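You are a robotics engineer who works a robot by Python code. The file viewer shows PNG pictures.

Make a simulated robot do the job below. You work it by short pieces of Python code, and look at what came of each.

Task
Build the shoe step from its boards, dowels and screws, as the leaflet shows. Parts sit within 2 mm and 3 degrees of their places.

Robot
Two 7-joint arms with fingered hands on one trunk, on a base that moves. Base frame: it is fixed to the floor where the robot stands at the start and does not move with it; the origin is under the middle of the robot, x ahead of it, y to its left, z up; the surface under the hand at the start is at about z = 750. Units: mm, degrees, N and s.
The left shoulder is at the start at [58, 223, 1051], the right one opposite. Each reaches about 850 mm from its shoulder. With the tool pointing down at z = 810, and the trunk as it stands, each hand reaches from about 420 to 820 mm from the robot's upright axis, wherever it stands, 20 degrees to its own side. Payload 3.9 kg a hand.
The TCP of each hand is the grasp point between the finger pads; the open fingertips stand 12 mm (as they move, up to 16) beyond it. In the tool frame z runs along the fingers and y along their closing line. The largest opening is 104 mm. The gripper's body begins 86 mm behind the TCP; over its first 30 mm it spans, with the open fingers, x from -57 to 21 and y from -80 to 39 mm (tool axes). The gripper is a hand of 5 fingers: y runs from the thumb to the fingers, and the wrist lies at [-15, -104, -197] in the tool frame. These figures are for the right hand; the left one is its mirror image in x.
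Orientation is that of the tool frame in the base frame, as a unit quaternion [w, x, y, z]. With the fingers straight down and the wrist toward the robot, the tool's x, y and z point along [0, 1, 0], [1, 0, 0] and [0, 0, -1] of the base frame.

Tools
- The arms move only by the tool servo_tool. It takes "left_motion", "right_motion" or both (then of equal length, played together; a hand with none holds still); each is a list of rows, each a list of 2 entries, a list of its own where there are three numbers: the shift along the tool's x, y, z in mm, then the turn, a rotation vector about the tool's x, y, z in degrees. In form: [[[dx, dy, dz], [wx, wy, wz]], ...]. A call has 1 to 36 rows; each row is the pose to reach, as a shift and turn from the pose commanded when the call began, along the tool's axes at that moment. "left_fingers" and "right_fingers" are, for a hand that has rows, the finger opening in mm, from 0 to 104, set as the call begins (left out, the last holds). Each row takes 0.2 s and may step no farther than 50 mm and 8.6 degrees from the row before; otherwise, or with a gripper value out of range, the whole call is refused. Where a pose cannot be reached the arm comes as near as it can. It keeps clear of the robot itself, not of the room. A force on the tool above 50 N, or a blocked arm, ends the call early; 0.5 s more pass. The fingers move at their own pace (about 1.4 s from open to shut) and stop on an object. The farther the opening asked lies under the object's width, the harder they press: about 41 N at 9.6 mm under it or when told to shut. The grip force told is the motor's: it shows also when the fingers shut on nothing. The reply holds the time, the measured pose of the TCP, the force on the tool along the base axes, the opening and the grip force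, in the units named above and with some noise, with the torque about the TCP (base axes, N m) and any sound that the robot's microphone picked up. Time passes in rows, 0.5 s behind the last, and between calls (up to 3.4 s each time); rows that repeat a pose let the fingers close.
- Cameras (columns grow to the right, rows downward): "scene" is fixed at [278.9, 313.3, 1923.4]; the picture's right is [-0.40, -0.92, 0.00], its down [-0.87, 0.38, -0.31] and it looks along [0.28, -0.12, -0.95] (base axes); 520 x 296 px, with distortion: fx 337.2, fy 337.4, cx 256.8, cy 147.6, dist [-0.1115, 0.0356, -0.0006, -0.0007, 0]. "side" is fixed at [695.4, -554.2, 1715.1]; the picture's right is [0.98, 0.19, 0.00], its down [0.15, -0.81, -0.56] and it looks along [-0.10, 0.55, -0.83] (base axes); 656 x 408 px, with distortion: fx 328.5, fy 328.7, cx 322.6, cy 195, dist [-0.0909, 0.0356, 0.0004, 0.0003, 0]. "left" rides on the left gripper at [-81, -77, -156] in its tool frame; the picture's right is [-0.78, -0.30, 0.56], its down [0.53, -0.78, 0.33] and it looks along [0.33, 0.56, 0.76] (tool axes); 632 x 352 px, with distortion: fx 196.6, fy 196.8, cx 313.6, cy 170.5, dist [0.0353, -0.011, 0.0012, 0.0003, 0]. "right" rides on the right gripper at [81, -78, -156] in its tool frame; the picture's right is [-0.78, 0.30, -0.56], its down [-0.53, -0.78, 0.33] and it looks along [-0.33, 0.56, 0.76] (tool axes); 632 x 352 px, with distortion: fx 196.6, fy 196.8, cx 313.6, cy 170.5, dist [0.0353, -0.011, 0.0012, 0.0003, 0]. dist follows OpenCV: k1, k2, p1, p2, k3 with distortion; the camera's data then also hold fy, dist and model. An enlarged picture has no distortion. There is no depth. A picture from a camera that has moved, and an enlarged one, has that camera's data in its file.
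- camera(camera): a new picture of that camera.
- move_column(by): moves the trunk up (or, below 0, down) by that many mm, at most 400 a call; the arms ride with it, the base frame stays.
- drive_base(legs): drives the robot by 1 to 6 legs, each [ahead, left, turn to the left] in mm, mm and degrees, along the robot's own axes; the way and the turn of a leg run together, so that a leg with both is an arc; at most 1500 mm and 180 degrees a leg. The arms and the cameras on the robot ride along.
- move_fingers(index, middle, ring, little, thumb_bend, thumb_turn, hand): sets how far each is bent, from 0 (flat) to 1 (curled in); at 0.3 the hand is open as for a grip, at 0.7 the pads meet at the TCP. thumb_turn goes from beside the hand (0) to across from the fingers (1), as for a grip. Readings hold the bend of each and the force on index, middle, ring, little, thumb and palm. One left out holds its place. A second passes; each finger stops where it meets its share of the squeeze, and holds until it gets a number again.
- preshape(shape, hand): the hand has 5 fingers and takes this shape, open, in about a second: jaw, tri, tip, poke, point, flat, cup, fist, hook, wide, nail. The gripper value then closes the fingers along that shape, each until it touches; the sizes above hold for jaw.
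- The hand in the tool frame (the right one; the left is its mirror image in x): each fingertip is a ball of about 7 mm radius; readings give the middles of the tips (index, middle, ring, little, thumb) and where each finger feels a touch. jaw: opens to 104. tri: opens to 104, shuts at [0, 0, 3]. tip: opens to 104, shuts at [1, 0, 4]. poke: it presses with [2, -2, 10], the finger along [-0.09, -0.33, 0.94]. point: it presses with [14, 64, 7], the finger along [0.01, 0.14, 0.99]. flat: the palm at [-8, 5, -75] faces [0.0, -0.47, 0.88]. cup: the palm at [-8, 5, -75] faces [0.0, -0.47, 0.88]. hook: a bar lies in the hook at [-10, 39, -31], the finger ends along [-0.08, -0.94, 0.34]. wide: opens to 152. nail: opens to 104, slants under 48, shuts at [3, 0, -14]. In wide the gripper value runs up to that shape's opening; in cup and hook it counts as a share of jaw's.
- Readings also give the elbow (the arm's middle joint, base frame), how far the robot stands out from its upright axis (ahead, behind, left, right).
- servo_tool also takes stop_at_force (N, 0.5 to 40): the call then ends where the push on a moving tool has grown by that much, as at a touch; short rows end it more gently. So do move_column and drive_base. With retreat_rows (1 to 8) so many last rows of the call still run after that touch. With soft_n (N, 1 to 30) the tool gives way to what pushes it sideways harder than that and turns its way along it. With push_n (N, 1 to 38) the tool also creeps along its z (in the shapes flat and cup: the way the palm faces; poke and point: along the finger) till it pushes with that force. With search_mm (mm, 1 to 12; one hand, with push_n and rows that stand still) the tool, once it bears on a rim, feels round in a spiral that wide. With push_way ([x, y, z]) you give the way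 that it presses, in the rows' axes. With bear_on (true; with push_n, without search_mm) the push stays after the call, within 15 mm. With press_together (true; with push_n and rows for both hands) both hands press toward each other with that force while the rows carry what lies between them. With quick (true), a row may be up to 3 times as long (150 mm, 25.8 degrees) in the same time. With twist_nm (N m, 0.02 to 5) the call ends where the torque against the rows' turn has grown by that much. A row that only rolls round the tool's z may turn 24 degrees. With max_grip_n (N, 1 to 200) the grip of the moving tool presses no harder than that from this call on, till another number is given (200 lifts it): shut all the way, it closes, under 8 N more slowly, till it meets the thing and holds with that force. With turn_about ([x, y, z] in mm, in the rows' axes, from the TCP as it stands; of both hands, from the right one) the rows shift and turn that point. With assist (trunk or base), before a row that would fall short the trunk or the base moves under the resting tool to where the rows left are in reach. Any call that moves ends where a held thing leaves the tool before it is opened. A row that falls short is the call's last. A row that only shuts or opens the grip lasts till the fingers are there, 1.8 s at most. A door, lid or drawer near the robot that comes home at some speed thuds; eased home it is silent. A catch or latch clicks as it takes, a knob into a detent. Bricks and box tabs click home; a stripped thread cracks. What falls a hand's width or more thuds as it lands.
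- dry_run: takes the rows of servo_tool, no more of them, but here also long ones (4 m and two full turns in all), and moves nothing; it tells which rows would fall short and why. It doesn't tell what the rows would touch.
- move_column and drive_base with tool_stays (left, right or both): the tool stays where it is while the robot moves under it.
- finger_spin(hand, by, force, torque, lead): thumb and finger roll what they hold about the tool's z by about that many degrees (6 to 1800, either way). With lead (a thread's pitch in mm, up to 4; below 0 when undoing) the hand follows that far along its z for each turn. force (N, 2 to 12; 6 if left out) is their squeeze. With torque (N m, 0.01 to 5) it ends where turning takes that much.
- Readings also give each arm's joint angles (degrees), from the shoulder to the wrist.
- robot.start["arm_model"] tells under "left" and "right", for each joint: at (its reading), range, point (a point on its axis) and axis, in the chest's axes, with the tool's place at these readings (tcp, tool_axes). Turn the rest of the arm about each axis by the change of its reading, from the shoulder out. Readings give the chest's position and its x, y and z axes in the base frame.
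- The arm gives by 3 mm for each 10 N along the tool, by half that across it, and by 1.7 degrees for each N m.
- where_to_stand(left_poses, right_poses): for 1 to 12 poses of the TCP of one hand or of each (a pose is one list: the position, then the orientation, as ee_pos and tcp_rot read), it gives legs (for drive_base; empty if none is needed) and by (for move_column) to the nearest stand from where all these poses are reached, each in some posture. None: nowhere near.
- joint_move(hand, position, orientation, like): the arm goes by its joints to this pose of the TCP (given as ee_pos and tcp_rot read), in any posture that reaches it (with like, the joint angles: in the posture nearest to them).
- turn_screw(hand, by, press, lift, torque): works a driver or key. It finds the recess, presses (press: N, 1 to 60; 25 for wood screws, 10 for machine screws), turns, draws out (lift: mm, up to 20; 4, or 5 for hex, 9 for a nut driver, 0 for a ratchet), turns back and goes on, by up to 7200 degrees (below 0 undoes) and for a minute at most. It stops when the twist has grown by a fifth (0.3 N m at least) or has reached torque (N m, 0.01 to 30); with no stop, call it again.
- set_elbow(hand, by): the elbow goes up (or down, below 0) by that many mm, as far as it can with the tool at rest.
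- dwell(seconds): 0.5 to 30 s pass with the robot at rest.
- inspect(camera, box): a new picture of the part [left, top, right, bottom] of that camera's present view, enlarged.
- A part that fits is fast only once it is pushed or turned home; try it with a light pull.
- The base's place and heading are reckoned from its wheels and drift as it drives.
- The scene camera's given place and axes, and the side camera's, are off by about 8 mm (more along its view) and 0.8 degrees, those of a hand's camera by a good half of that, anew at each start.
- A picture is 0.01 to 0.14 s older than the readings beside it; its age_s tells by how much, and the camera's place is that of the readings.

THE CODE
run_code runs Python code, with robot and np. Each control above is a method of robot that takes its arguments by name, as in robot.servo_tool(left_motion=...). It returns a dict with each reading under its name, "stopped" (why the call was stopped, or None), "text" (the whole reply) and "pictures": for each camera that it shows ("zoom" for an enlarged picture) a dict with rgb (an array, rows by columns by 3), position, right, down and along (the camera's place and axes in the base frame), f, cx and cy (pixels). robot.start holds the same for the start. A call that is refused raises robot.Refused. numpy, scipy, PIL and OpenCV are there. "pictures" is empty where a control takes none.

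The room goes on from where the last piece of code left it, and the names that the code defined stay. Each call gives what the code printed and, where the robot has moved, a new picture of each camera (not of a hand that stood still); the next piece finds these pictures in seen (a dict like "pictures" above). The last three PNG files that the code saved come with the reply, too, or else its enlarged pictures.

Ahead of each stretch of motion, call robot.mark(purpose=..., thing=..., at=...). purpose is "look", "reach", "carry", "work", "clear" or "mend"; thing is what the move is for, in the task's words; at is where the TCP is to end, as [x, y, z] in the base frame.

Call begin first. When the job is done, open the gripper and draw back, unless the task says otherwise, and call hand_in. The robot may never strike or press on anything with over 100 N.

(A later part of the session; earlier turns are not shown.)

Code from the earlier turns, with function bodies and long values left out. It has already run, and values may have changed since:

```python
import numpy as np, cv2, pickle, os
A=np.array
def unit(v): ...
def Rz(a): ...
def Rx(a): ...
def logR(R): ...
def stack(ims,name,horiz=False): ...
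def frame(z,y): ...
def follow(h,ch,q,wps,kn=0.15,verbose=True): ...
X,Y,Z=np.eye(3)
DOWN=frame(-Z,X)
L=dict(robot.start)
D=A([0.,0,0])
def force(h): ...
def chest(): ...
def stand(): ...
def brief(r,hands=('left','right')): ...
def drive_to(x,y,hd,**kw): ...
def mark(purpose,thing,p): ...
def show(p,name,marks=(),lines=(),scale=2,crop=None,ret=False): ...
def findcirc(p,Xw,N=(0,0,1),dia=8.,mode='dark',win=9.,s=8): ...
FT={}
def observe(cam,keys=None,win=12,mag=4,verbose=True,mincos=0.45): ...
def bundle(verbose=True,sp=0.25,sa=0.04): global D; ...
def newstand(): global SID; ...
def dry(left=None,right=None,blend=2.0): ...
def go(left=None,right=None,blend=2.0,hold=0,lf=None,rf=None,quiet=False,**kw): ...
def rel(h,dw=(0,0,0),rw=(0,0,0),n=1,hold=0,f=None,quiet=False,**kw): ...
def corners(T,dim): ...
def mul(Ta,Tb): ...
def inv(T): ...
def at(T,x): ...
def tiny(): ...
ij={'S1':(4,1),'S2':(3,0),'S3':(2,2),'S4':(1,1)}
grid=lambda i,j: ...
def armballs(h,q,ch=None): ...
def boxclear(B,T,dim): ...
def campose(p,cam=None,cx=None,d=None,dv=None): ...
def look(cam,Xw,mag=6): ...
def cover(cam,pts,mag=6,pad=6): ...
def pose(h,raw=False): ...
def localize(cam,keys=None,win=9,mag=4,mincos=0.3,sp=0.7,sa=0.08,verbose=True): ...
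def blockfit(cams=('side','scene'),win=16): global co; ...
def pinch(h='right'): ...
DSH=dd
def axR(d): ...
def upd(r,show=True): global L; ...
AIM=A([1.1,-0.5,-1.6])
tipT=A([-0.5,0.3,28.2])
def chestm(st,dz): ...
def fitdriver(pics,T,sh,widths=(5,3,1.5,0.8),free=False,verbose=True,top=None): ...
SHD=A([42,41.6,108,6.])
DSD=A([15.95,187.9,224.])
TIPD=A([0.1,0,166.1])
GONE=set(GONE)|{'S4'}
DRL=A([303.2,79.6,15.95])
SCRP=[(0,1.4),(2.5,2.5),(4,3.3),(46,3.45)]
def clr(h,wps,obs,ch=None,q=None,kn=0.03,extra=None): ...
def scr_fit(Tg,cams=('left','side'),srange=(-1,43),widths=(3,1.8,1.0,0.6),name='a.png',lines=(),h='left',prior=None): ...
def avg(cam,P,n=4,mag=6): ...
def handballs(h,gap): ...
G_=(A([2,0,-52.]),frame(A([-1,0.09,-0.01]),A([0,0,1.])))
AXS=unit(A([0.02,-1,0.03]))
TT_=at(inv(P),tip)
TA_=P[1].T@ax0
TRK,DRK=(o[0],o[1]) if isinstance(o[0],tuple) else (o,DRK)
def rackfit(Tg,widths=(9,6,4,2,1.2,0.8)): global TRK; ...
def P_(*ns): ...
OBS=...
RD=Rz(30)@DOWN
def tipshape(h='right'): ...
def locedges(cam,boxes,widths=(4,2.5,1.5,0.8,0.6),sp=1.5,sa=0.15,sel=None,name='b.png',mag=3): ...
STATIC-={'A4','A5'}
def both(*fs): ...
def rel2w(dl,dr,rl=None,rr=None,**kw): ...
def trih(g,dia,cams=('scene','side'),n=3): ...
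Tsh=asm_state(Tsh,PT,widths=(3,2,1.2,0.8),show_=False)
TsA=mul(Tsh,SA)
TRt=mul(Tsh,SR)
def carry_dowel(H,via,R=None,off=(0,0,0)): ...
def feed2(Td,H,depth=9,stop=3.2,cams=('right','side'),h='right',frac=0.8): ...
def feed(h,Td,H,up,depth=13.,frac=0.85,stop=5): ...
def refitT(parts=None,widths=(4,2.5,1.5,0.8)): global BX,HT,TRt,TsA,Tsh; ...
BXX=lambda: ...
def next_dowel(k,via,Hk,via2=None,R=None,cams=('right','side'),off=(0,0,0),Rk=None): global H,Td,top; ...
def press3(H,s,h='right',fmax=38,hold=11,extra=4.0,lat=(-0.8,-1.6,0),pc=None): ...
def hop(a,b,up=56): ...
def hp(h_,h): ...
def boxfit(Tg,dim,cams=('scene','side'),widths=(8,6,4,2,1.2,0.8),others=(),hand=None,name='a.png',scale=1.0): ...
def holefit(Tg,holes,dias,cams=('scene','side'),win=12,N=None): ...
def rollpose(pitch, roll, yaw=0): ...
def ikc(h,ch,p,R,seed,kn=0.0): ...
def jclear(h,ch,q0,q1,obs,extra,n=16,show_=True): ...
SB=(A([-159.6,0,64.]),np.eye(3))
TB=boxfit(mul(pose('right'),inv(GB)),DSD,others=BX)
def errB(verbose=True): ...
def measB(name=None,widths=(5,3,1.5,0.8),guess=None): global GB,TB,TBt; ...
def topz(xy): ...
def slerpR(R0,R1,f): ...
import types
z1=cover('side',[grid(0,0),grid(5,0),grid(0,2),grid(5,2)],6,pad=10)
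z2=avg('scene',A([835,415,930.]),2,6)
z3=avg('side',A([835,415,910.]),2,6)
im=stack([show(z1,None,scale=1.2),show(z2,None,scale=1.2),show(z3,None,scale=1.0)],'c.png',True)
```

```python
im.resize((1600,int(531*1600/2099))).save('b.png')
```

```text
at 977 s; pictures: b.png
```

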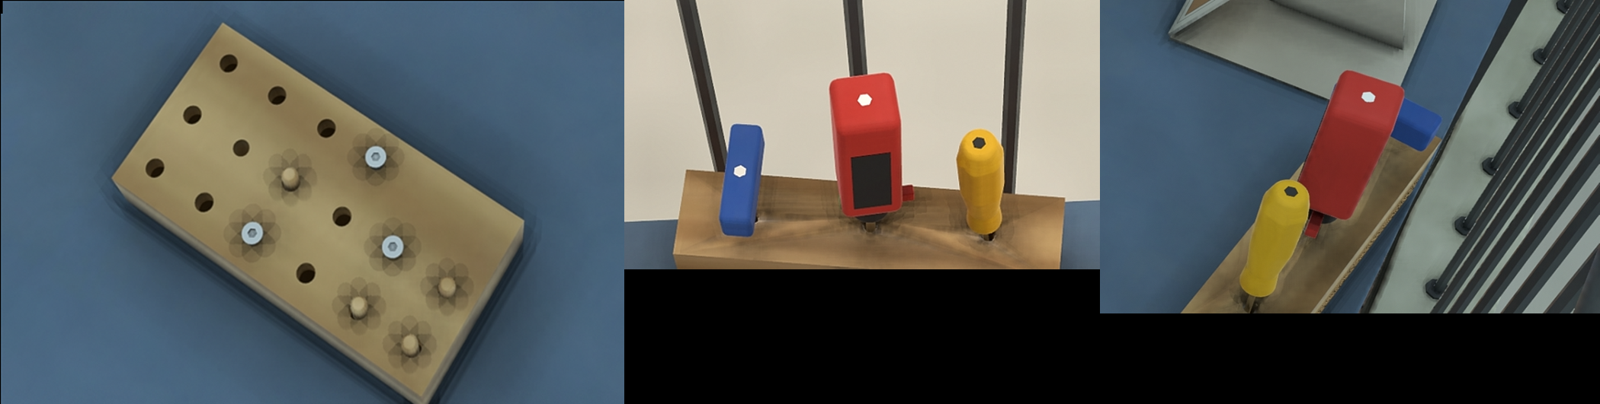

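```python
print('block top',trih(grid(3,1)-[0,0,10],9.)), print(trih(grid(2,0)-[0,0,10],9.))
Tg=(A([835.4,415.5,922.]),frame(-Z,A([0.14,0.99,0])) )
pics=[cover(c,list(corners(Tg,SHD[:3]+30)),6,pad=8) for c in ('scene','side')]
Td=fitdriver(pics,Tg,SHD,widths=(8,5,3,1.5,0.8)); TdR=Td
print(at(Td,TIPD).round(1),OBS)
BX=[(Tsh,DSH),(TsA,DSD),(TRt,DRL),(TB,DSD)]
print(DOWN, frame(X,-Y))
```

```text
block top (array([ 679.42, -131.08,  796.32]), [0.06, 0.03])
(array([ 649.52, -100.82,  796.36]), [0.05, 0.03])
driver [832.04 412.95 922.07] z [ 0.03  0.01 -1.  ] y [-0.1   0.99  0.01] sd [0.04 0.04 0.06 0.05 0.04 0.11] [('scene', 206, 109), ('side', 200, 131)] 
[836.6 415.3 756. ] {'leaf': ((array([722., 802., 885.]), array([[ 0.87, -0.05,  0.49],
       [ 0.04,  1.  ,  0.03],
       [-0.49, -0.  ,  0.87]])), array([  6., 425., 310.])), 'rack': ((array([835.38, 415.52, 785.9 ]), array([[ 0.99,  0.14, -0.01],
       [-0.14,  0.99,  0.  ],
       [ 0.01,  0.  ,  1.  ]])), array([ 69.4 , 275.06,  70.11])), 'key': ((array([846.42, 496.67, 861.01]), array([[ 0.99,  0.14, -0.01],
       [-0.14,  0.99,  0.  ],
       [ 0.01,  0.  ,  1.  ]])), array([80, 24, 56])), 'yel': ((array([822.93, 336.35, 885.79]), array([[ 0.99,  0.14, -0.01],
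       [-0.14,  0.99,  0.  ],
       [ 0.01,  0.  ,  1.  ]])), array([ 32,  32, 135])), 'drv': ((array([834.21, 415.52, 905.9 ]), array([[ 0.99,  0.14, -0.01],
       [-0.14,  0.99,  0.  ],
       [ 0.01,  0.  ,  1.  ]])), array([ 46,  46, 150]))}
[[ 0.  1. -0.]
 [ 1.  0. -0.]
 [ 0.  0. -1.]] [[ 0. -0.  1.]
 [ 0. -1.  0.]
 [ 1. -0.  0.]]
at 977 s; pictures: 4125_zoom.png, 4126_zoom.png, 4127_zoom.png
```

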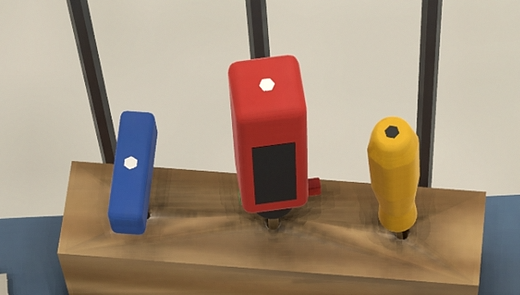

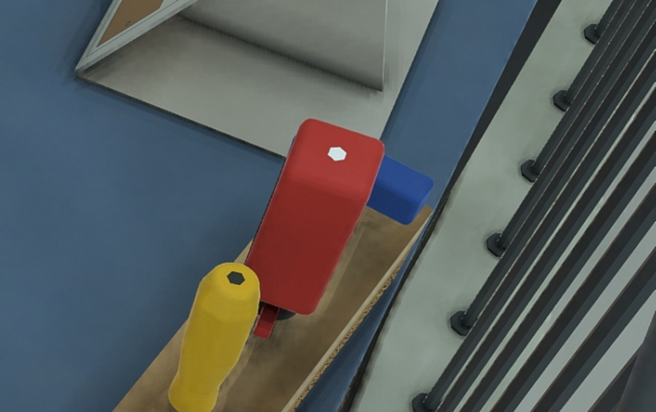

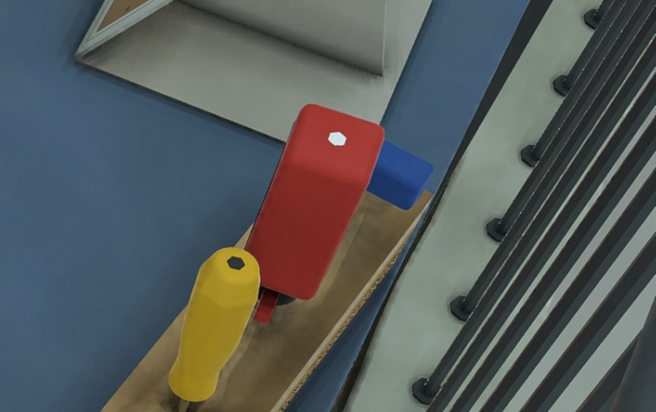

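```python
OB={'sh':BX[0],'A':BX[1],'rl':BX[2],'B':BX[3]}
st=(80,365,0); dz=70; ch=chestm(st,dz); print(ch[0],chest()[0],stand())
RG=Rz(-5)@Rx(6)@frame(X,-Y); print(RG.round(2))
Pg=(TdR[0]-RG@A([1.5,2,-49]),RG); print(Pg[0])
qL=A(L['left_joint angles'],float); qR=A(L['right_joint angles'],float)
# before the ride
sh=A([st[0]-stand()[0],st[1]-stand()[1],dz-170.])
L1=(A([660,565,1010.])-sh,RG); R1=(A([560,-30,1000.])-sh,RD); print(L1[0],R1[0])
pl,Rl=pose('left'); pr,Rr=pose('right')
wl=[(pl+[0,5,50],Rl),(A([490,560,1160.]),slerpR(Rl,RG,0.5)),L1]
qL1=clr('left',wl,dict(OB,leaf=OBS['leaf']),extra=None)
wr=[(pr+[-95,0,8],Rr),(A([305,190,1100.]),slerpR(Rr,RD,0.4)),R1]
qR1=clr('right',wr,OB,extra=handballs('right',50))
for h,q,ws,ex in (('left',qL1,[(L1[0]+sh,RG),(Pg[0]-RG[:,2]*110,RG),Pg,(Pg[0]+[0,0,110],RG),(Pg[0]+[-60,60,300],RG)],handballs('left',60)),('right',qR1,[(R1[0]+sh,RD),(FT['S2']+[-8,14,75],RD),(FT['S2']+[0,0,2],RD)],tipshape())):
    clr(h,ws,dict(OB,leaf=OBS['leaf'],rack=OBS['rack'],key=OBS['key'],yel=OBS['yel']),ch=ch,q=q,extra=ex)
```

```text
[  76.5  365.  1128.8] [-160.73  444.11 1231.9 ] [-129.74  443.61   -0.23]
[[-0.01 -0.09  1.  ]
 [-0.1  -0.99 -0.09]
 [ 0.99 -0.1   0.  ]]
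[881.04 410.81 920.78]
[ 450.26  643.61 1110.  ] [ 350.26   48.61 1100.  ]
  err 0.0 marg 34 {'sh': 92, 'A': 310, 'rl': 7, 'B': -9, 'leaf': 307} rail 411 end [ 61  64 -71 107  22  -1 -41]
  err 0.0 marg 3 {'sh': 5, 'A': 169, 'rl': 97, 'B': -27} rail 304 end [  45   48   -2   93   67 -101  -17]
  err 0.0 marg 29 {'sh': 154, 'A': 94, 'rl': 57, 'B': 69, 'leaf': 31, 'rack': 52, 'key': 25, 'yel': 1} rail 67 end [ 124   32 -118   72   24    8   -3]
  err 0.0 marg 22 {'sh': 228, 'A': 323, 'rl': 340, 'B': 198, 'leaf': 620, 'rack': 359, 'key': 548, 'yel': 384} rail 157 end [ 54  45 -23  52  73 -70 -46]
at 977 s; pictures: none, as the robot has not moved
```

```python
mark('clear','side B',A([320,335,1077.]))
dl=[(0,1,14),(0,2,30),(0,4,48),(-3,10,68),(-8,24,84),(-14,44,94),(-20,66,98),(-24,84,100)]
dr=[(-0.5,0,8),(-1.5,0,16),(-4,0,23),(-14,0,25),(-36,0,25),(-62,0,25),(-84,-2,25),(-96,-6,25)]
r=rel2w(dl,dr,right_fingers=56)
e=measB(guess=TB); tiny(); print(L['right_fingertips'])
```

```text
t=979.1 stopped=None | left joints allow a turn about the tool's z of: [60.0, -120.0] | right joints allow a turn about the tool's z of: [20.0, -180.0] | stops so far: 1, the hardest at 52 N
  L [ 517.5  472.8 1161.8] z [ 0.27 -0.19 -0.95] y [ 0.77 -0.54  0.33] F [ 0.3 -0.7  0.2] M [-0.   -0.02  0.02] gap 0.0 grip 0.1 q [ 80  22 -56  76  60 -62  13]
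  R [ 325.5  336.9 1079. ] z [ 0.99 -0.08  0.1 ] y [-0.08  0.22  0.97] F [0.9 0.5 0.2] M [-0.01  0.01 -0.02] gap 56.1 grip 0.0 q [ -7   4 -21 113  25  31 -49]
asm [459.67 278.52 917.94] sd [0.02 0.03 0.04 0.01 0.01 0.01] [('scene', 275, 186), ('side', 432, 328)]
  T moved [-0.02  0.2   0.18] [-0.07 -0.   -0.  ]
asm [ 460.21  342.61 1077.66] sd [0.01 0.01 0.02 0.01 0.01 0.01] [('scene', 261, 258), ('side', 308, 288)]
  B [-0.15  0.11  0.11] [-0.01 -0.03  0.  ] {'Hb': [-0.3, 0.2, 0.5], 'Hf': [-0.2, 0.1, 0.4], 'R1': [-0.7, 0.1, 0.6], 'R2': [-0.6, 0.2, 0.6]}
[[5.7, 35.5, 4.4], [-11.3, 34.8, 4.2], [-28.3, 36.5, 0.4], [-41.9, 38.1, -12.6], [-0.2, -36.0, 2.7]]
at 979 s; pictures: scene, right, left, side
```

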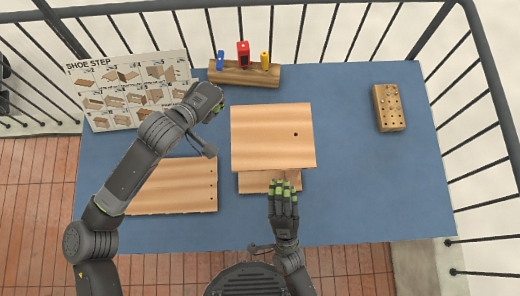

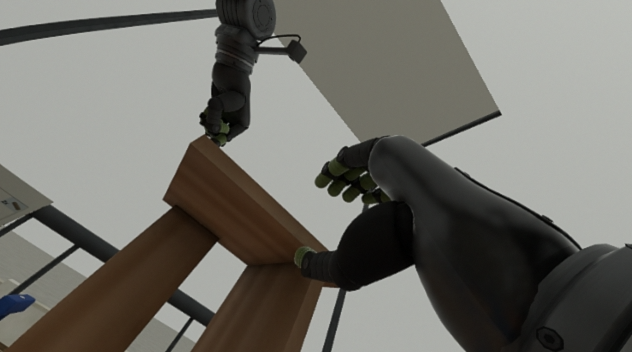

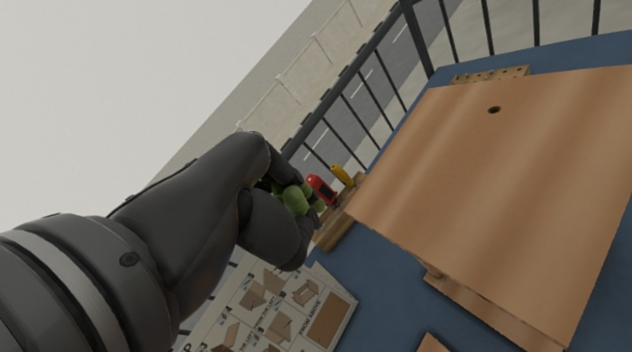

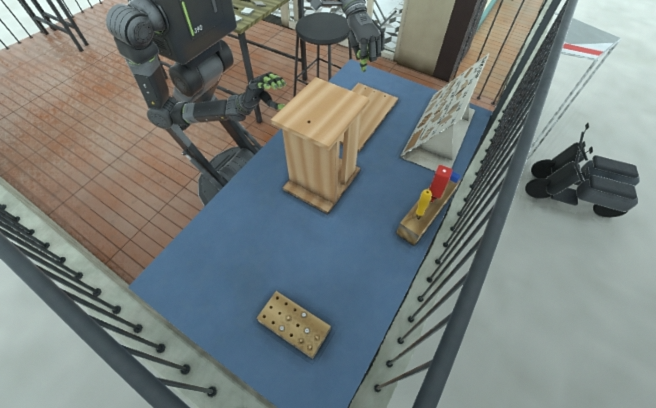

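```python
BX=[(Tsh,DSH),(TsA,DSD),(TRt,DRL),(TB,DSD)]; OB={'sh':BX[0],'A':BX[1],'rl':BX[2],'B':BX[3]}
BXX=lambda:[(mul(Tsh,SB),DSD)]
pl,Rl=pose('left'); pr,Rr=pose('right')
RG=Rz(-5)@Rx(4)@frame(X,-Y); Pg=(TdR[0]-RG@A([1.5,2,-49]),RG)
L1=(A([660,565,1010.])-sh,RG)
wl=[(A([490,570,1150.]),slerpR(Rl,RG,0.5)),L1]
qL1=clr('left',wl,dict(OB,leaf=OBS['leaf']))
R1=(A([375,60,1030.]),slerpR(Rr,RD,0.7))
wr=[(A([312,200,1070.]),slerpR(Rr,RD,0.3)),R1]
qR1=clr('right',wr,OB,extra=handballs('right',50))
clr('right',[(R1[0]+sh,R1[1]),(FT['S2']+[-8,14,75],RD),(FT['S2']+[0,0,2],RD)],OB,ch=ch,q=qR1,extra=tipshape())
for f in np.linspace(0,1,6):
    c_=chestm((stand()[0]+sh[0]*f,stand()[1]+sh[1]*f,0),70)
    o={}
    for h,q,P in (('left',qL1,L1),('right',qR1,R1)):
        P=(P[0]+[sh[0]*f,sh[1]*f,-100],P[1]); w,log=follow(h,c_,q,[P]*3,0.03,verbose=False)
        o[h]=[round(min(boxclear(armballs(h,log[-1],c_)+handballs(h,60)(P),*b) for b in BX)),round(boxclear(armballs(h,log[-1],c_)+handballs(h,60)(P),*OBS['leaf']))]
    print(round(f,1),o)
dry(left=wl,right=wr)
```

```text
err 0.0 marg 34 {'sh': 189, 'A': 358, 'rl': 83, 'B': 61, 'leaf': 319} rail 450 end [ 58  64 -67 108  23   0 -42]
  err 0.0 marg 9 {'sh': 29, 'A': 241, 'rl': 187, 'B': 24} rail 328 end [ 13  38  16 110  59 -65 -26]
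  err 0.0 marg 30 {'sh': 221, 'A': 279, 'rl': 323, 'B': 188} rail 157 end [ 52  42 -15  52  66 -73 -47]
0.0 {'left': [132, 284], 'right': [153, 586]}
0.2 {'left': [117, 248], 'right': [165, 582]}
0.4 {'left': [102, 212], 'right': [157, 581]}
0.6 {'left': [87, 176], 'right': [160, 582]}
0.8 {'left': [73, 141], 'right': [173, 586]}
1.0 {'left': [76, 106], 'right': [188, 593]}
rows 16 every row is in reach
left fingertips at the last pose, as now bent (base frame): [[656.0, 438.0, 1107.0], [612.0, 463.0, 1119.0], [606.0, 468.0, 1136.0], [600.0, 472.0, 1148.0], [618.0, 460.0, 1104.0]]
right fingertips at the last pose, as now bent (base frame): [[402.0, -69.0, 1040.0], [403.0, -86.0, 1043.0], [402.0, -102.0, 1049.0], [399.0, -114.0, 1063.0], [339.0, -82.0, 1010.0]]
at 979 s; pictures: scene, side
```

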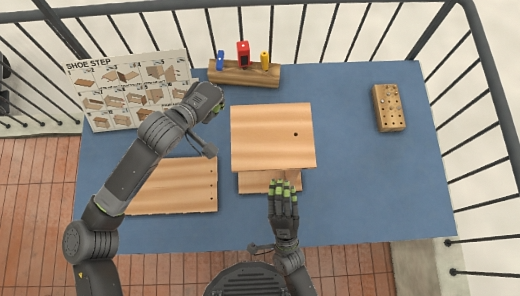

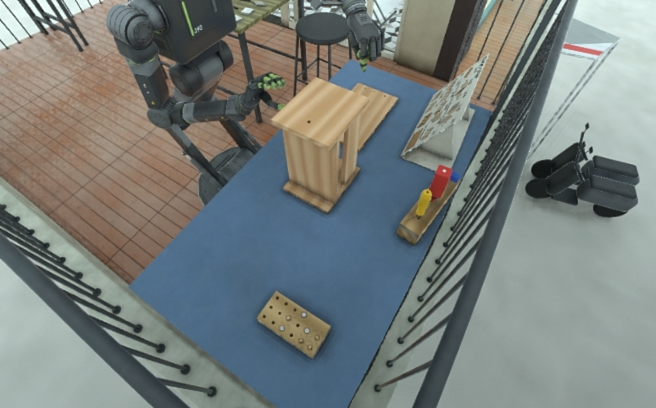

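```python
mark('reach','screw',FT['S2']+[0,0,2])
r=go(left=wl,right=wr)
if not r['stopped']:
    r=upd(robot.move_column(by=-100)); brief(r)
    r=drive_to(80,365,0); newstand(); brief(r)
```

```text
t=982.8 stopped=None | left joints allow a turn about the tool's z of: [200.0, -130.0] | right joints allow a turn about the tool's z of: [270.0, -180.0] | stops so far: 1, the hardest at 52 N
  L [ 448.7  644.1 1110.7] z [ 1.   -0.08  0.  ] y [-0.08 -0.99 -0.07] F [-0.2  0.5 -0.1] M [ 0.02  0.02 -0.01] gap 0.0 grip 0.0 q [ 57  64 -66 108  21   0 -40]
  R [ 373.6   60.4 1028.4] z [ 0.48  0.04 -0.88] y [0.79 0.41 0.45] F [-0.6  0.1  0. ] M [ 0.01  0.   -0.03] gap 56.1 grip 0.1 q [ 11  42  14 110  61 -61 -24]
t=984.6 stopped=None | stops so far: 1, the hardest at 52 N
  L [ 450.3  644.6 1010.8] z [ 1.   -0.09  0.  ] y [-0.09 -0.99 -0.07] F [0.6 0.3 0.4] M [-0.02  0.02  0.01] gap 0.0 grip 0.0 q [ 57  67 -62 113  14  -2 -34]
  R [372.5  60.1 928.4] z [ 0.48  0.04 -0.88] y [0.8  0.41 0.45] F [-0.4  0.1 -0.1] M [ 0.01 -0.02 -0.02] gap 56.1 grip 0.1 q [  5  56  12 114  66 -49 -15]
t=984.6 stopped=None | stops so far: 1, the hardest at 52 N
  L [ 450.3  644.6 1010.8] z [ 1.   -0.09  0.  ] y [-0.09 -0.99 -0.07] F [0.6 0.3 0.4] M [-0.02  0.02  0.01] gap 0.0 grip 0.0 q [ 57  67 -62 113  14  -2 -34]
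  R [372.5  60.1 928.4] z [ 0.48  0.04 -0.88] y [0.8  0.41 0.45] F [-0.4  0.1 -0.1] M [ 0.01 -0.02 -0.02] gap 56.1 grip 0.1 q [  5  56  12 114  66 -49 -15]
t=986.7 stopped=None | stops so far: 1, the hardest at 52 N
  L [ 656.7  569.  1010.4] z [ 1.   -0.08  0.  ] y [-0.08 -0.99 -0.07] F [-0.4  0.1  0.1] M [-0.01  0.03  0.05] gap 0.0 grip 0.1 q [ 57  66 -62 113  14  -2 -34]
  R [583.3 -16.6 926.8] z [ 0.48  0.04 -0.88] y [0.79 0.41 0.45] F [ 0.   1.1 -0.1] M [0.01 0.04 0.04] gap 56.1 grip 0.1 q [  5  55  12 114  66 -49 -15]
stand [ 83.58 363.97  -0.13]
t=986.7 stopped=None | stops so far: 1, the hardest at 52 N
  L [ 656.7  569.  1010.4] z [ 1.   -0.08  0.  ] y [-0.08 -0.99 -0.07] F [-0.4  0.1  0.1] M [-0.01  0.03  0.05] gap 0.0 grip 0.1 q [ 57  66 -62 113  14  -2 -34]
  R [583.3 -16.6 926.8] z [ 0.48  0.04 -0.88] y [0.79 0.41 0.45] F [ 0.   1.1 -0.1] M [0.01 0.04 0.04] gap 56.1 grip 0.1 q [  5  55  12 114  66 -49 -15]
at 987 s; pictures: scene, right, left, side
```

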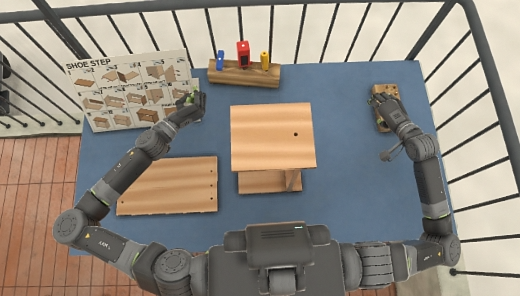

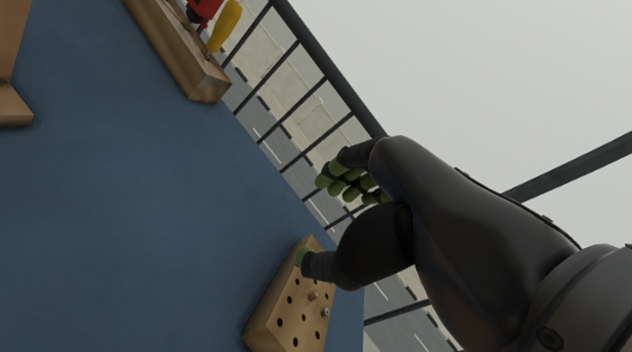

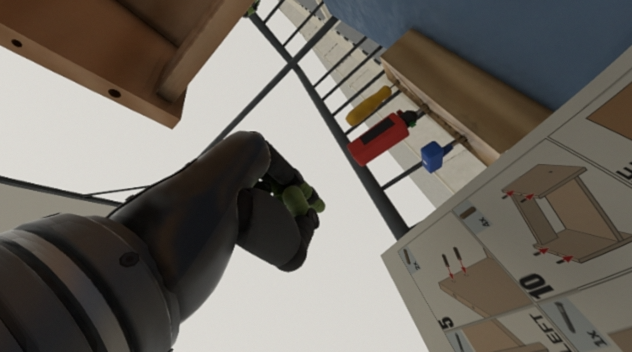

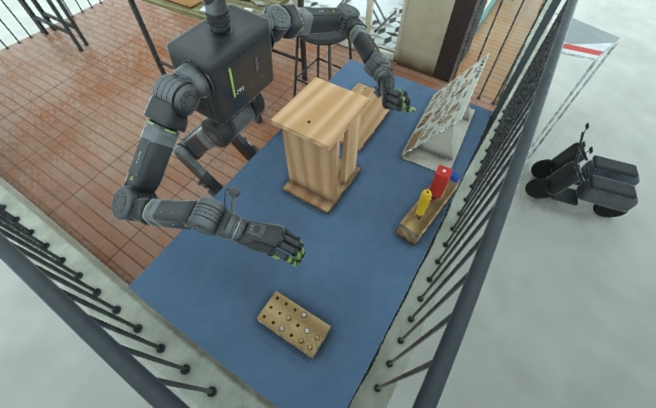

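```python
print(STATIC)
o=observe('right',keys=['S1','S2','S3'],win=14,mincos=0.3); o2=observe('left',win=14,mincos=0.3)
if o or o2: bundle(verbose=False)
print(D,stand())
dv=locedges('left',BX+[OBS['rack']],name=None,sp=3,sa=0.3); print(pose('left')[0]-pose('left',True)[0])
r=upd(robot.preshape(shape='tip',hand='right'),False)
r=upd(robot.preshape(shape='jaw',hand='left'),False)
print(L['left_fingertips'],L['right_fingertips'],[ (k,L[k]) for k in L if 'bend' in k])
```

```text
{'T2', 'S2', 'T4', 'T3', 'S1', 'T5', 'T1', 'S3', 'T6'}
    S3 [-1.97  1.12  0.  ] d10.0 e0.05;

[ 3.01 -1.16 -0.02] [ 86.1  364.56  -0.22]
asm [512.51 662.84 935.05] sd [0.1  0.13 0.15 0.01 0.02 0.02] [('left', 165, 145), ('left', 158, 111), ('left', 110, 107), ('left', 11, 11), ('left', 0, 0), ('left', 82, 59), ('left', 0, 0), ('left', 0, 0), ('left', 0, 0)]
  dv [ 0.15 -0.06 -1.41 -0.06 -0.19  0.08]
[-1.28  0.86  0.03]
[[-5.1, 54.4, 3.6], [10.8, 55.7, 3.5], [27.7, 52.2, 2.9], [44.7, 49.9, -15.3], [0.6, -56.9, 1.5]] [[1.3, 58.4, 1.8], [-8.0, -2.3, -47.6], [-25.4, -6.8, -55.1], [-36.1, -7.0, -61.4], [0.0, -59.4, 2.3]] [('left_bend', [0.33, 0.33, 0.36, 0.38, 0.35, 0.99]), ('right_bend', [0.3, 0.93, 0.95, 0.96, 0.34, 0.97])]
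at 989 s; pictures: scene, right, left, side, 4167_zoom.png, 4168_zoom.png, 4169_zoom.png
```

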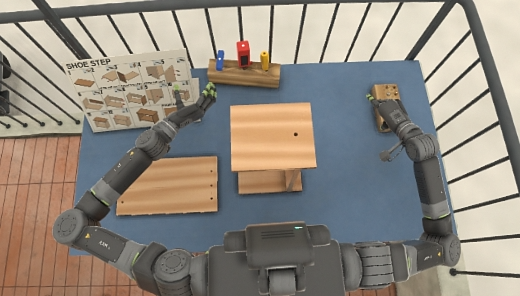

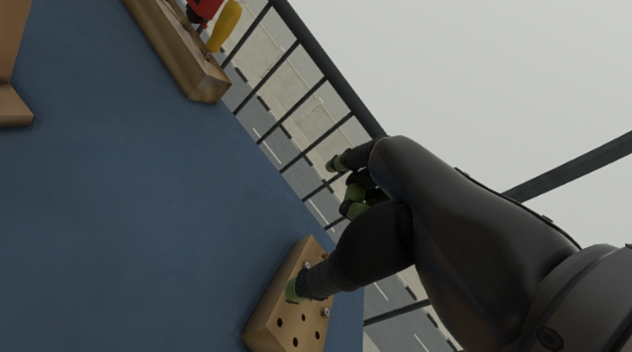

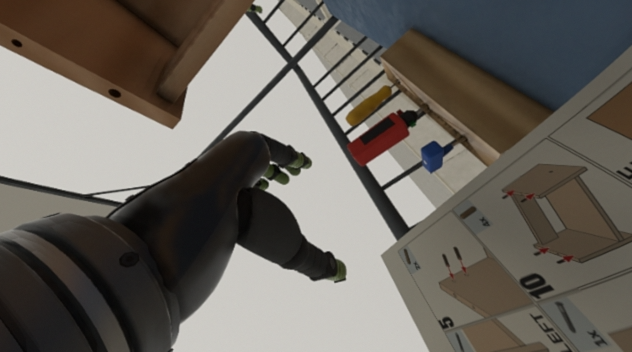

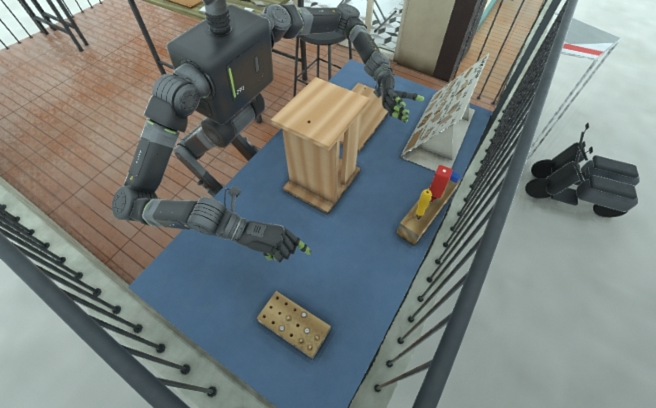

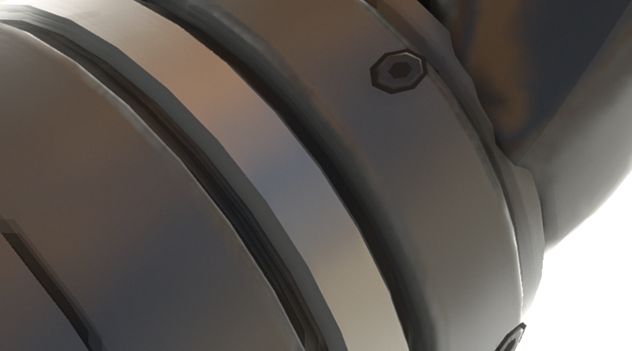

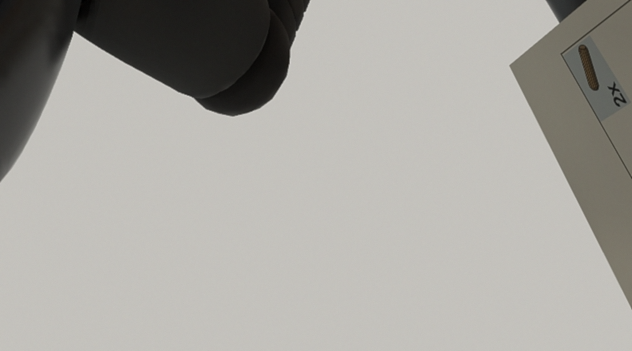

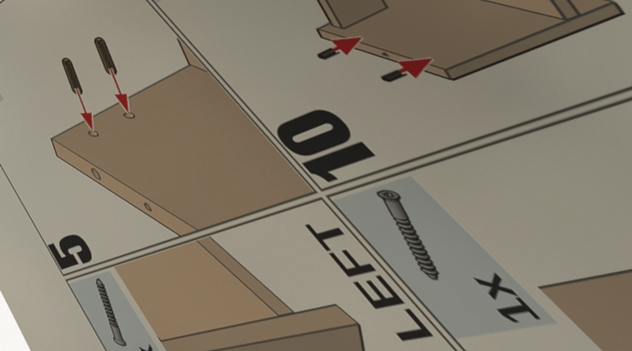

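```python
r=upd(robot.move_fingers(hand='left',index=.495,middle=.495,ring=.495,little=.45,thumb_bend=.48),False)
print(L['left_fingertips'],L['left_bend'])
S=FT['S2']; AIMS=A([1.1,-0.5,2.3])
wr=[(S+[-10,14,78],RD),(S-RD@AIMS+[0,0,16],RD,14)]
pre=(Pg[0]-RG[:,2]*105,RG)
wl=[(pre[0]+[-55,45,30],RG),pre+(20,)]
OB2=dict(OB,leaf=OBS['leaf'],rack=OBS['rack'],key=OBS['key'],yel=OBS['yel'],drv=OBS['drv'])
clr('left',wl,OB2,extra=handballs('left',60)); clr('right',wr,OB,extra=tipshape())
mark('reach','screw and driver',S-RD@AIMS)
r=go(left=wl,right=wr,rf=20,hold=2)
dv=localize('right',keys=['S1','S2','S3']); print(L['right_fingertips'])
z=look('right',S,4); p,R=pose('right'); print('screw in tool',at(inv((p,R)),S).round(2))
show(z,'a.png',marks=[S,at((p,R),L['right_fingertips'][0]),at((p,R),L['right_fingertips'][4])],scale=1.5)
```

```text
[[-6.5, 47.0, 5.9], [11.2, 34.5, 4.1], [28.8, 35.0, -0.8], [42.9, 41.4, -12.0], [-4.4, -36.5, 3.4]] [0.36, 0.49, 0.49, 0.44, 0.47, 0.98]
  err 0.0 marg 31 {'sh': 154, 'A': 93, 'rl': 56, 'B': 68, 'leaf': 67, 'rack': 82, 'key': 45, 'yel': 34, 'drv': 18} rail 189 end [ 58  30 -65  79   6  -1 -41]
  err 0.0 marg 31 {'sh': 219, 'A': 276, 'rl': 321, 'B': 186} rail 157 end [ 55  45 -25  52  73 -70 -45]
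t=995.3 stopped=None | left joints allow a turn about the tool's z of: [220.0, -130.0] | right joints allow a turn about the tool's z of: [150.0, -20.0] | stops so far: 1, the hardest at 52 N
  L [776.3 419.2 919.9] z [ 1.   -0.09 -0.  ] y [-0.09 -0.99 -0.07] F [-0.3  0.7  0.3] M [-0.02 -0.01  0.  ] gap 56.4 grip 0.1 q [ 58  30 -65  79   5  -1 -40]
  R [ 679.9 -101.1  825.2] z [ 0. -0. -1.] y [0.87 0.5  0.  ] F [-0.5 -0.2  0.1] M [ 0.04 -0.   -0.02] gap 19.8 grip 0.1 q [ 54  45 -22  53  71 -72 -45]
  loc right ['S2', 'S3'] dv [-0.6  -0.8   0.53  0.04 -0.04 -0.03] rms 0.04 max 0.06
[[-0.4, 16.4, 4.0], [-8.9, -3.9, -46.4], [-25.4, -6.8, -55.1], [-36.1, -7.0, -61.4], [-0.1, -16.5, 3.0]]
screw in tool [-0.13 -0.57 19.63]
at 995 s; pictures: scene, right, left, side, a.png
```

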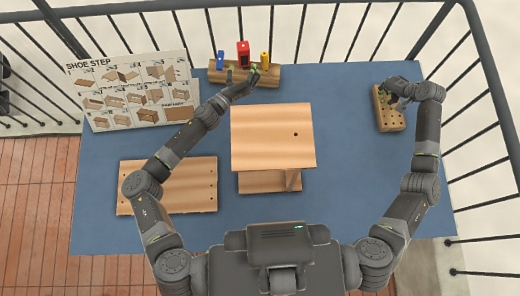

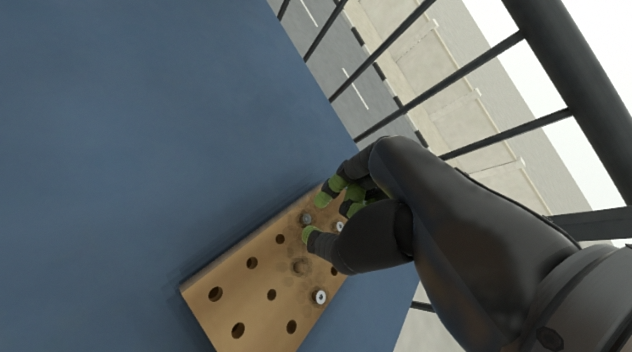

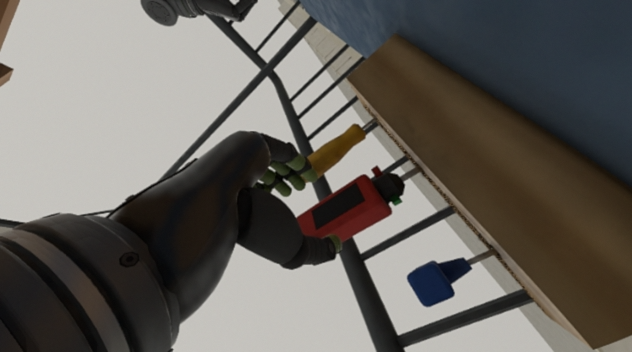

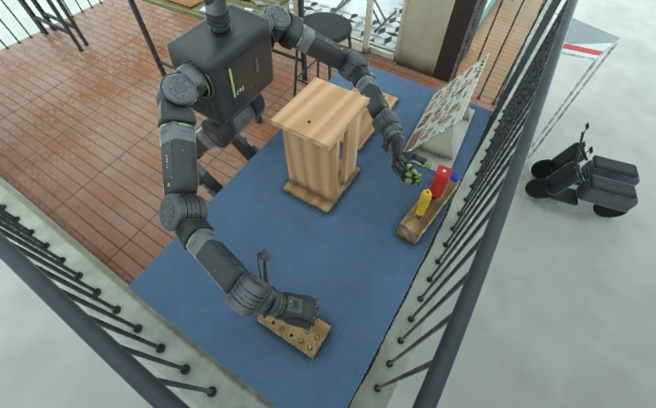

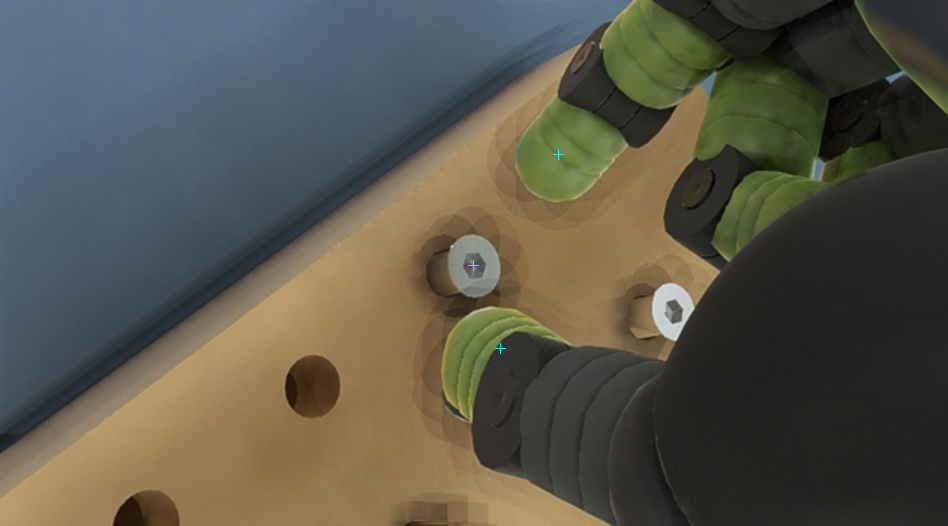

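```python
print(L['left_bend'],L['left_fingertips'])
AIMS=A([0.8,-0.3,2.4])
def grabS(S,h='right'):
    p,R=pose(h); e=at(inv((p,R)),S)-AIMS
    go(**{h:[(p+R@A([e[0],e[1],e[2]*0.5]),R,8),(p+R@(e-[0,0,0.3]),R,7)]},blend=1,hold=1,quiet=True)
    localize(h,keys=[k for k in STATIC if k[0]=='S'],verbose=False); p,R=pose(h); e=at(inv((p,R)),S)-AIMS; print('  aim error',e.round(2),'F',force(h).round(1))
    return e
e=grabS(S)
z=look('right',S,5); show(z,'a.png',marks=[S],scale=1.5)
```

```text
[0.49, 0.49, 0.49, 0.44, 0.48, 0.98] [[-5.6, 34.7, 4.0], [11.2, 34.5, 4.1], [28.8, 35.0, -0.8], [42.9, 41.4, -12.0], [-4.4, -36.5, 3.4]]
  aim error [-0.26 -0.1   1.5 ] F [0.2 0.1 0.2]
at 996 s; pictures: scene, right, side, a.png
```

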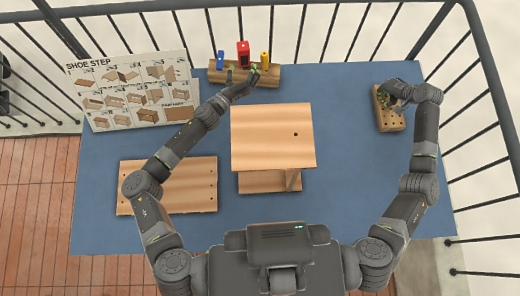

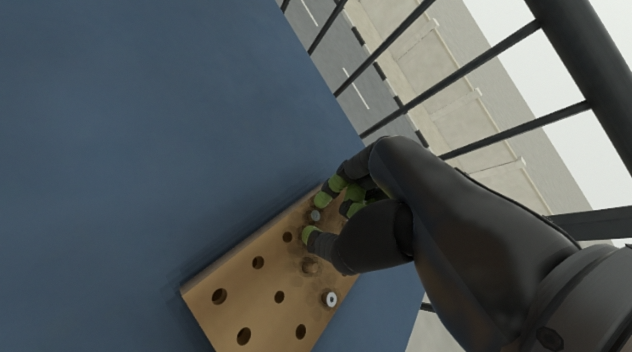

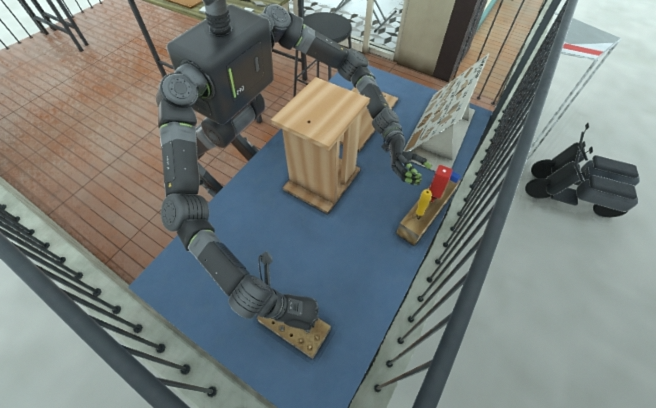

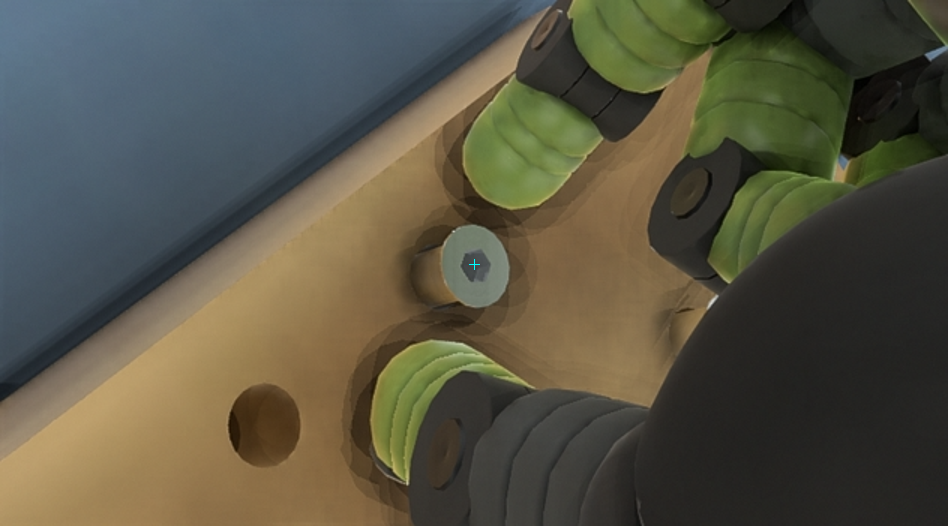

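```python
p,R=pose('right'); r=rel('right',R@A([-0.2,0,1.8]),n=1,hold=0,quiet=True)
localize('right',keys=['S2','S3'],verbose=False); p,R=pose('right'); print((at(inv((p,R)),S)-AIMS).round(2),force('right').round(1))
r=rel('right',f=0,max_grip_n=6,hold=1); ax=pinch('right')
z=look('right',S,5); show(z,'a.png',marks=[S],scale=1.5)
```

```text
[-0.33  0.13  0.59] [ 0.8 -0.2  2.5]
t=998.3 stopped=None | right joints allow a turn about the tool's z of: [140.0, -20.0] | stops so far: 1, the hardest at 52 N
  R [ 682.6 -102.   808.2] z [ 0.01  0.   -1.  ] y [0.87 0.5  0.01] F [ 1.7 -0.1  3. ] M [ 0.05 -0.05 -0.02] gap 3.6 grip 5.9 q [ 53  44 -22  51  71 -70 -47]
  tips [[1.2, 10.2, 4.9], [0.3, -9.5, 2.5]] touch [[3.0, 7.6, 6.6], [1.2, -4.0, 2.4]] axis [[5.3, 4.3], [1.8, -0.1]] F 9.7 6.2
at 998 s; pictures: scene, right, side, a.png
```

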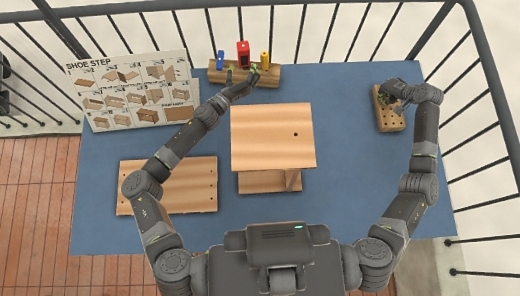

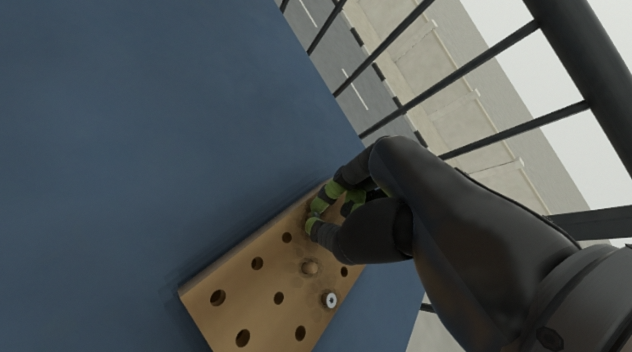

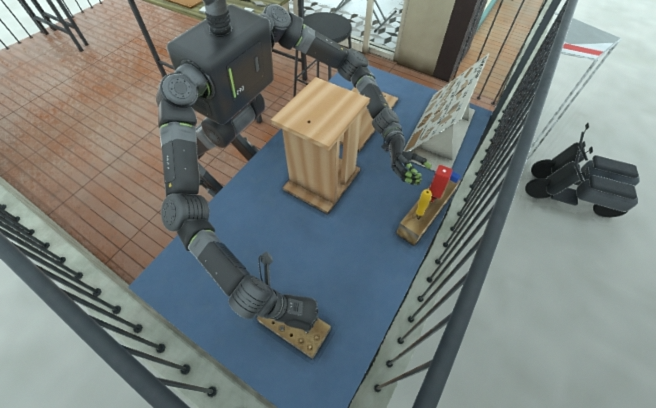

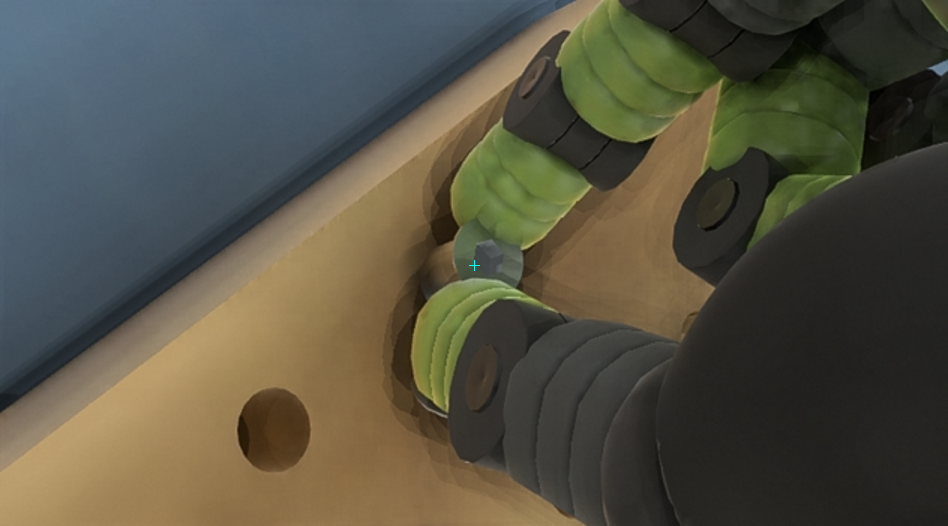

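```python
STATIC.discard('S2'); GONE.add('S2')
dv=locedges('left',[OBS['rack'],BX[3],BX[2]],name=None,sp=2,sa=0.2)
pics=[cover(c,list(corners(TdR,SHD[:3]+10)),6,pad=8) for c in ('scene','side')]+[look('left',TdR[0],3)]
Td=fitdriver(pics,TdR,SHD,widths=(3,1.5,0.8)); P=pose('left'); gg=mul(inv(P),Td); print('driver in tool',gg[0].round(1),gg[1].round(3))
zs=[avg(c,A([823,336,945.]),2,6) for c in ('scene','side')]
ys=[findcirc(z,A([823,336,952.]),dia=9,win=12) for z in zs]; rs_=[(campose(z)[0],unit(f[1]-campose(z)[0])) for z,f in zip(zs,ys)]
Mx=sum(np.eye(3)-np.outer(d,d) for o,d in rs_); YT=np.linalg.solve(Mx,sum((np.eye(3)-np.outer(d,d))@o for o,d in rs_)); print('yellow top',YT.round(1),at(inv(P),YT).round(1),[f[2:4] for f in ys]); tiny()
```

```text
asm [628.95 518.06 847.13] sd [0.14 0.15 0.07 0.01 0.02 0.04] [('left', 13, 4), ('left', 92, 76), ('left', 36, 35), ('left', 0, 0), ('left', 53, 52), ('left', 68, 55), ('left', 0, 0), ('left', 0, 0), ('left', 71, 67)]
  dv [-0.32 -3.17 -0.2  -0.61  0.05  0.57]
driver [832.02 412.7  922.5 ] z [ 0.03  0.01 -1.  ] y [-0.06  1.    0.01] sd [0.02 0.03 0.07 0.05 0.04 0.09] [('scene', 208, 66), ('side', 199, 126), ('left', 152, 45)] 
driver in tool [ 1.3  1.8 58.9] [[-0.01 -0.06 -1.  ]
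 [ 0.14 -0.99  0.06]
 [-0.99 -0.14  0.02]]
yellow top [816.4 330.8 959.6] [44.3 81.7 50.1] [(np.float64(9.125520833333331), 0.5290831810064083), (np.float64(7.883443898984394), 0.14555496277941518)]
at 998 s; pictures: none, as the robot has not moved
```

```python
P=pose('left'); print(at(inv(pose('left',True)),Td[0]).round(1))
zs_=[6,18,34,52,70,85,96,103,107,108]; ys_=[1.5,2.2,2.2,2.2,2.2,2,1.5,1,0.8,0.8]
dl=[P[1]@A([0,y,z]) for y,z in zip(ys_,zs_)]
dr=[(0,0,z) for z in (4,11,19,27,35,43,52,64,76,82)]
mark('reach','driver',P[0]+dl[-1])
r=rel2w(dl,dr); pinch('right')
p,R=pose('right'); hd=at((p,R),[0.8,0,2.5])
TSC=scr_fit((hd-[0,0,50],axR(Z)),cams=('right','side'),h='right'); print('screw in tool',at(inv((p,R)),TSC[0]).round(1),(R.T@TSC[1][:,2]).round(3))
print(L['left_finger forces'],L['left_touch'])
```

```text
[ 1.3  1.8 57.8]
t=1000.7 stopped=None | left joints allow a turn about the tool's z of: [50.0, -30.0] | right joints allow a turn about the tool's z of: [150.0, -30.0] | stops so far: 1, the hardest at 52 N
  L [882.9 408.2 920.7] z [ 1.   -0.09  0.  ] y [-0.09 -0.99 -0.07] F [0.3 0.2 0. ] M [-0.01  0.01  0.01] gap 56.4 grip 0.5 q [ 73  12 -76  36   6  21 -32]
  R [ 680.8 -100.8  887.5] z [ 0. -0. -1.] y [ 0.87  0.5  -0.  ] F [0.3 0.8 1.4] M [0.02 0.02 0.05] gap 3.0 grip 3.1 q [ 59  47 -22  57  70 -78 -40]
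  tips [[1.9, 7.6, 4.2], [1.3, -9.4, 3.2]] touch [[1.8, 4.3, 2.6], [1.9, -4.4, 0.3]] axis [[1.7, 0.3], [2.4, -0.4]] F 3.4 3.5
dowel tip [ 680.46 -103.29  834.31] up [-0.15  0.12  0.98] sd [0.1  0.06 0.18 0.16 0.4 ] [('right', 62, 52), ('side', 39, 10)]
screw in tool [-1.9 -1.6 53.2] [ 0.18 -0.07 -0.98]
Traceback (most recent call last):
  File "code386", line 9, in <module>
    print(L['left_finger forces'],L['left_touch'])
                                  ~^^^^^^^^^^^^^^
KeyError: 'left_touch'
at 1001 s; pictures: scene, right, left, side, a.png
```

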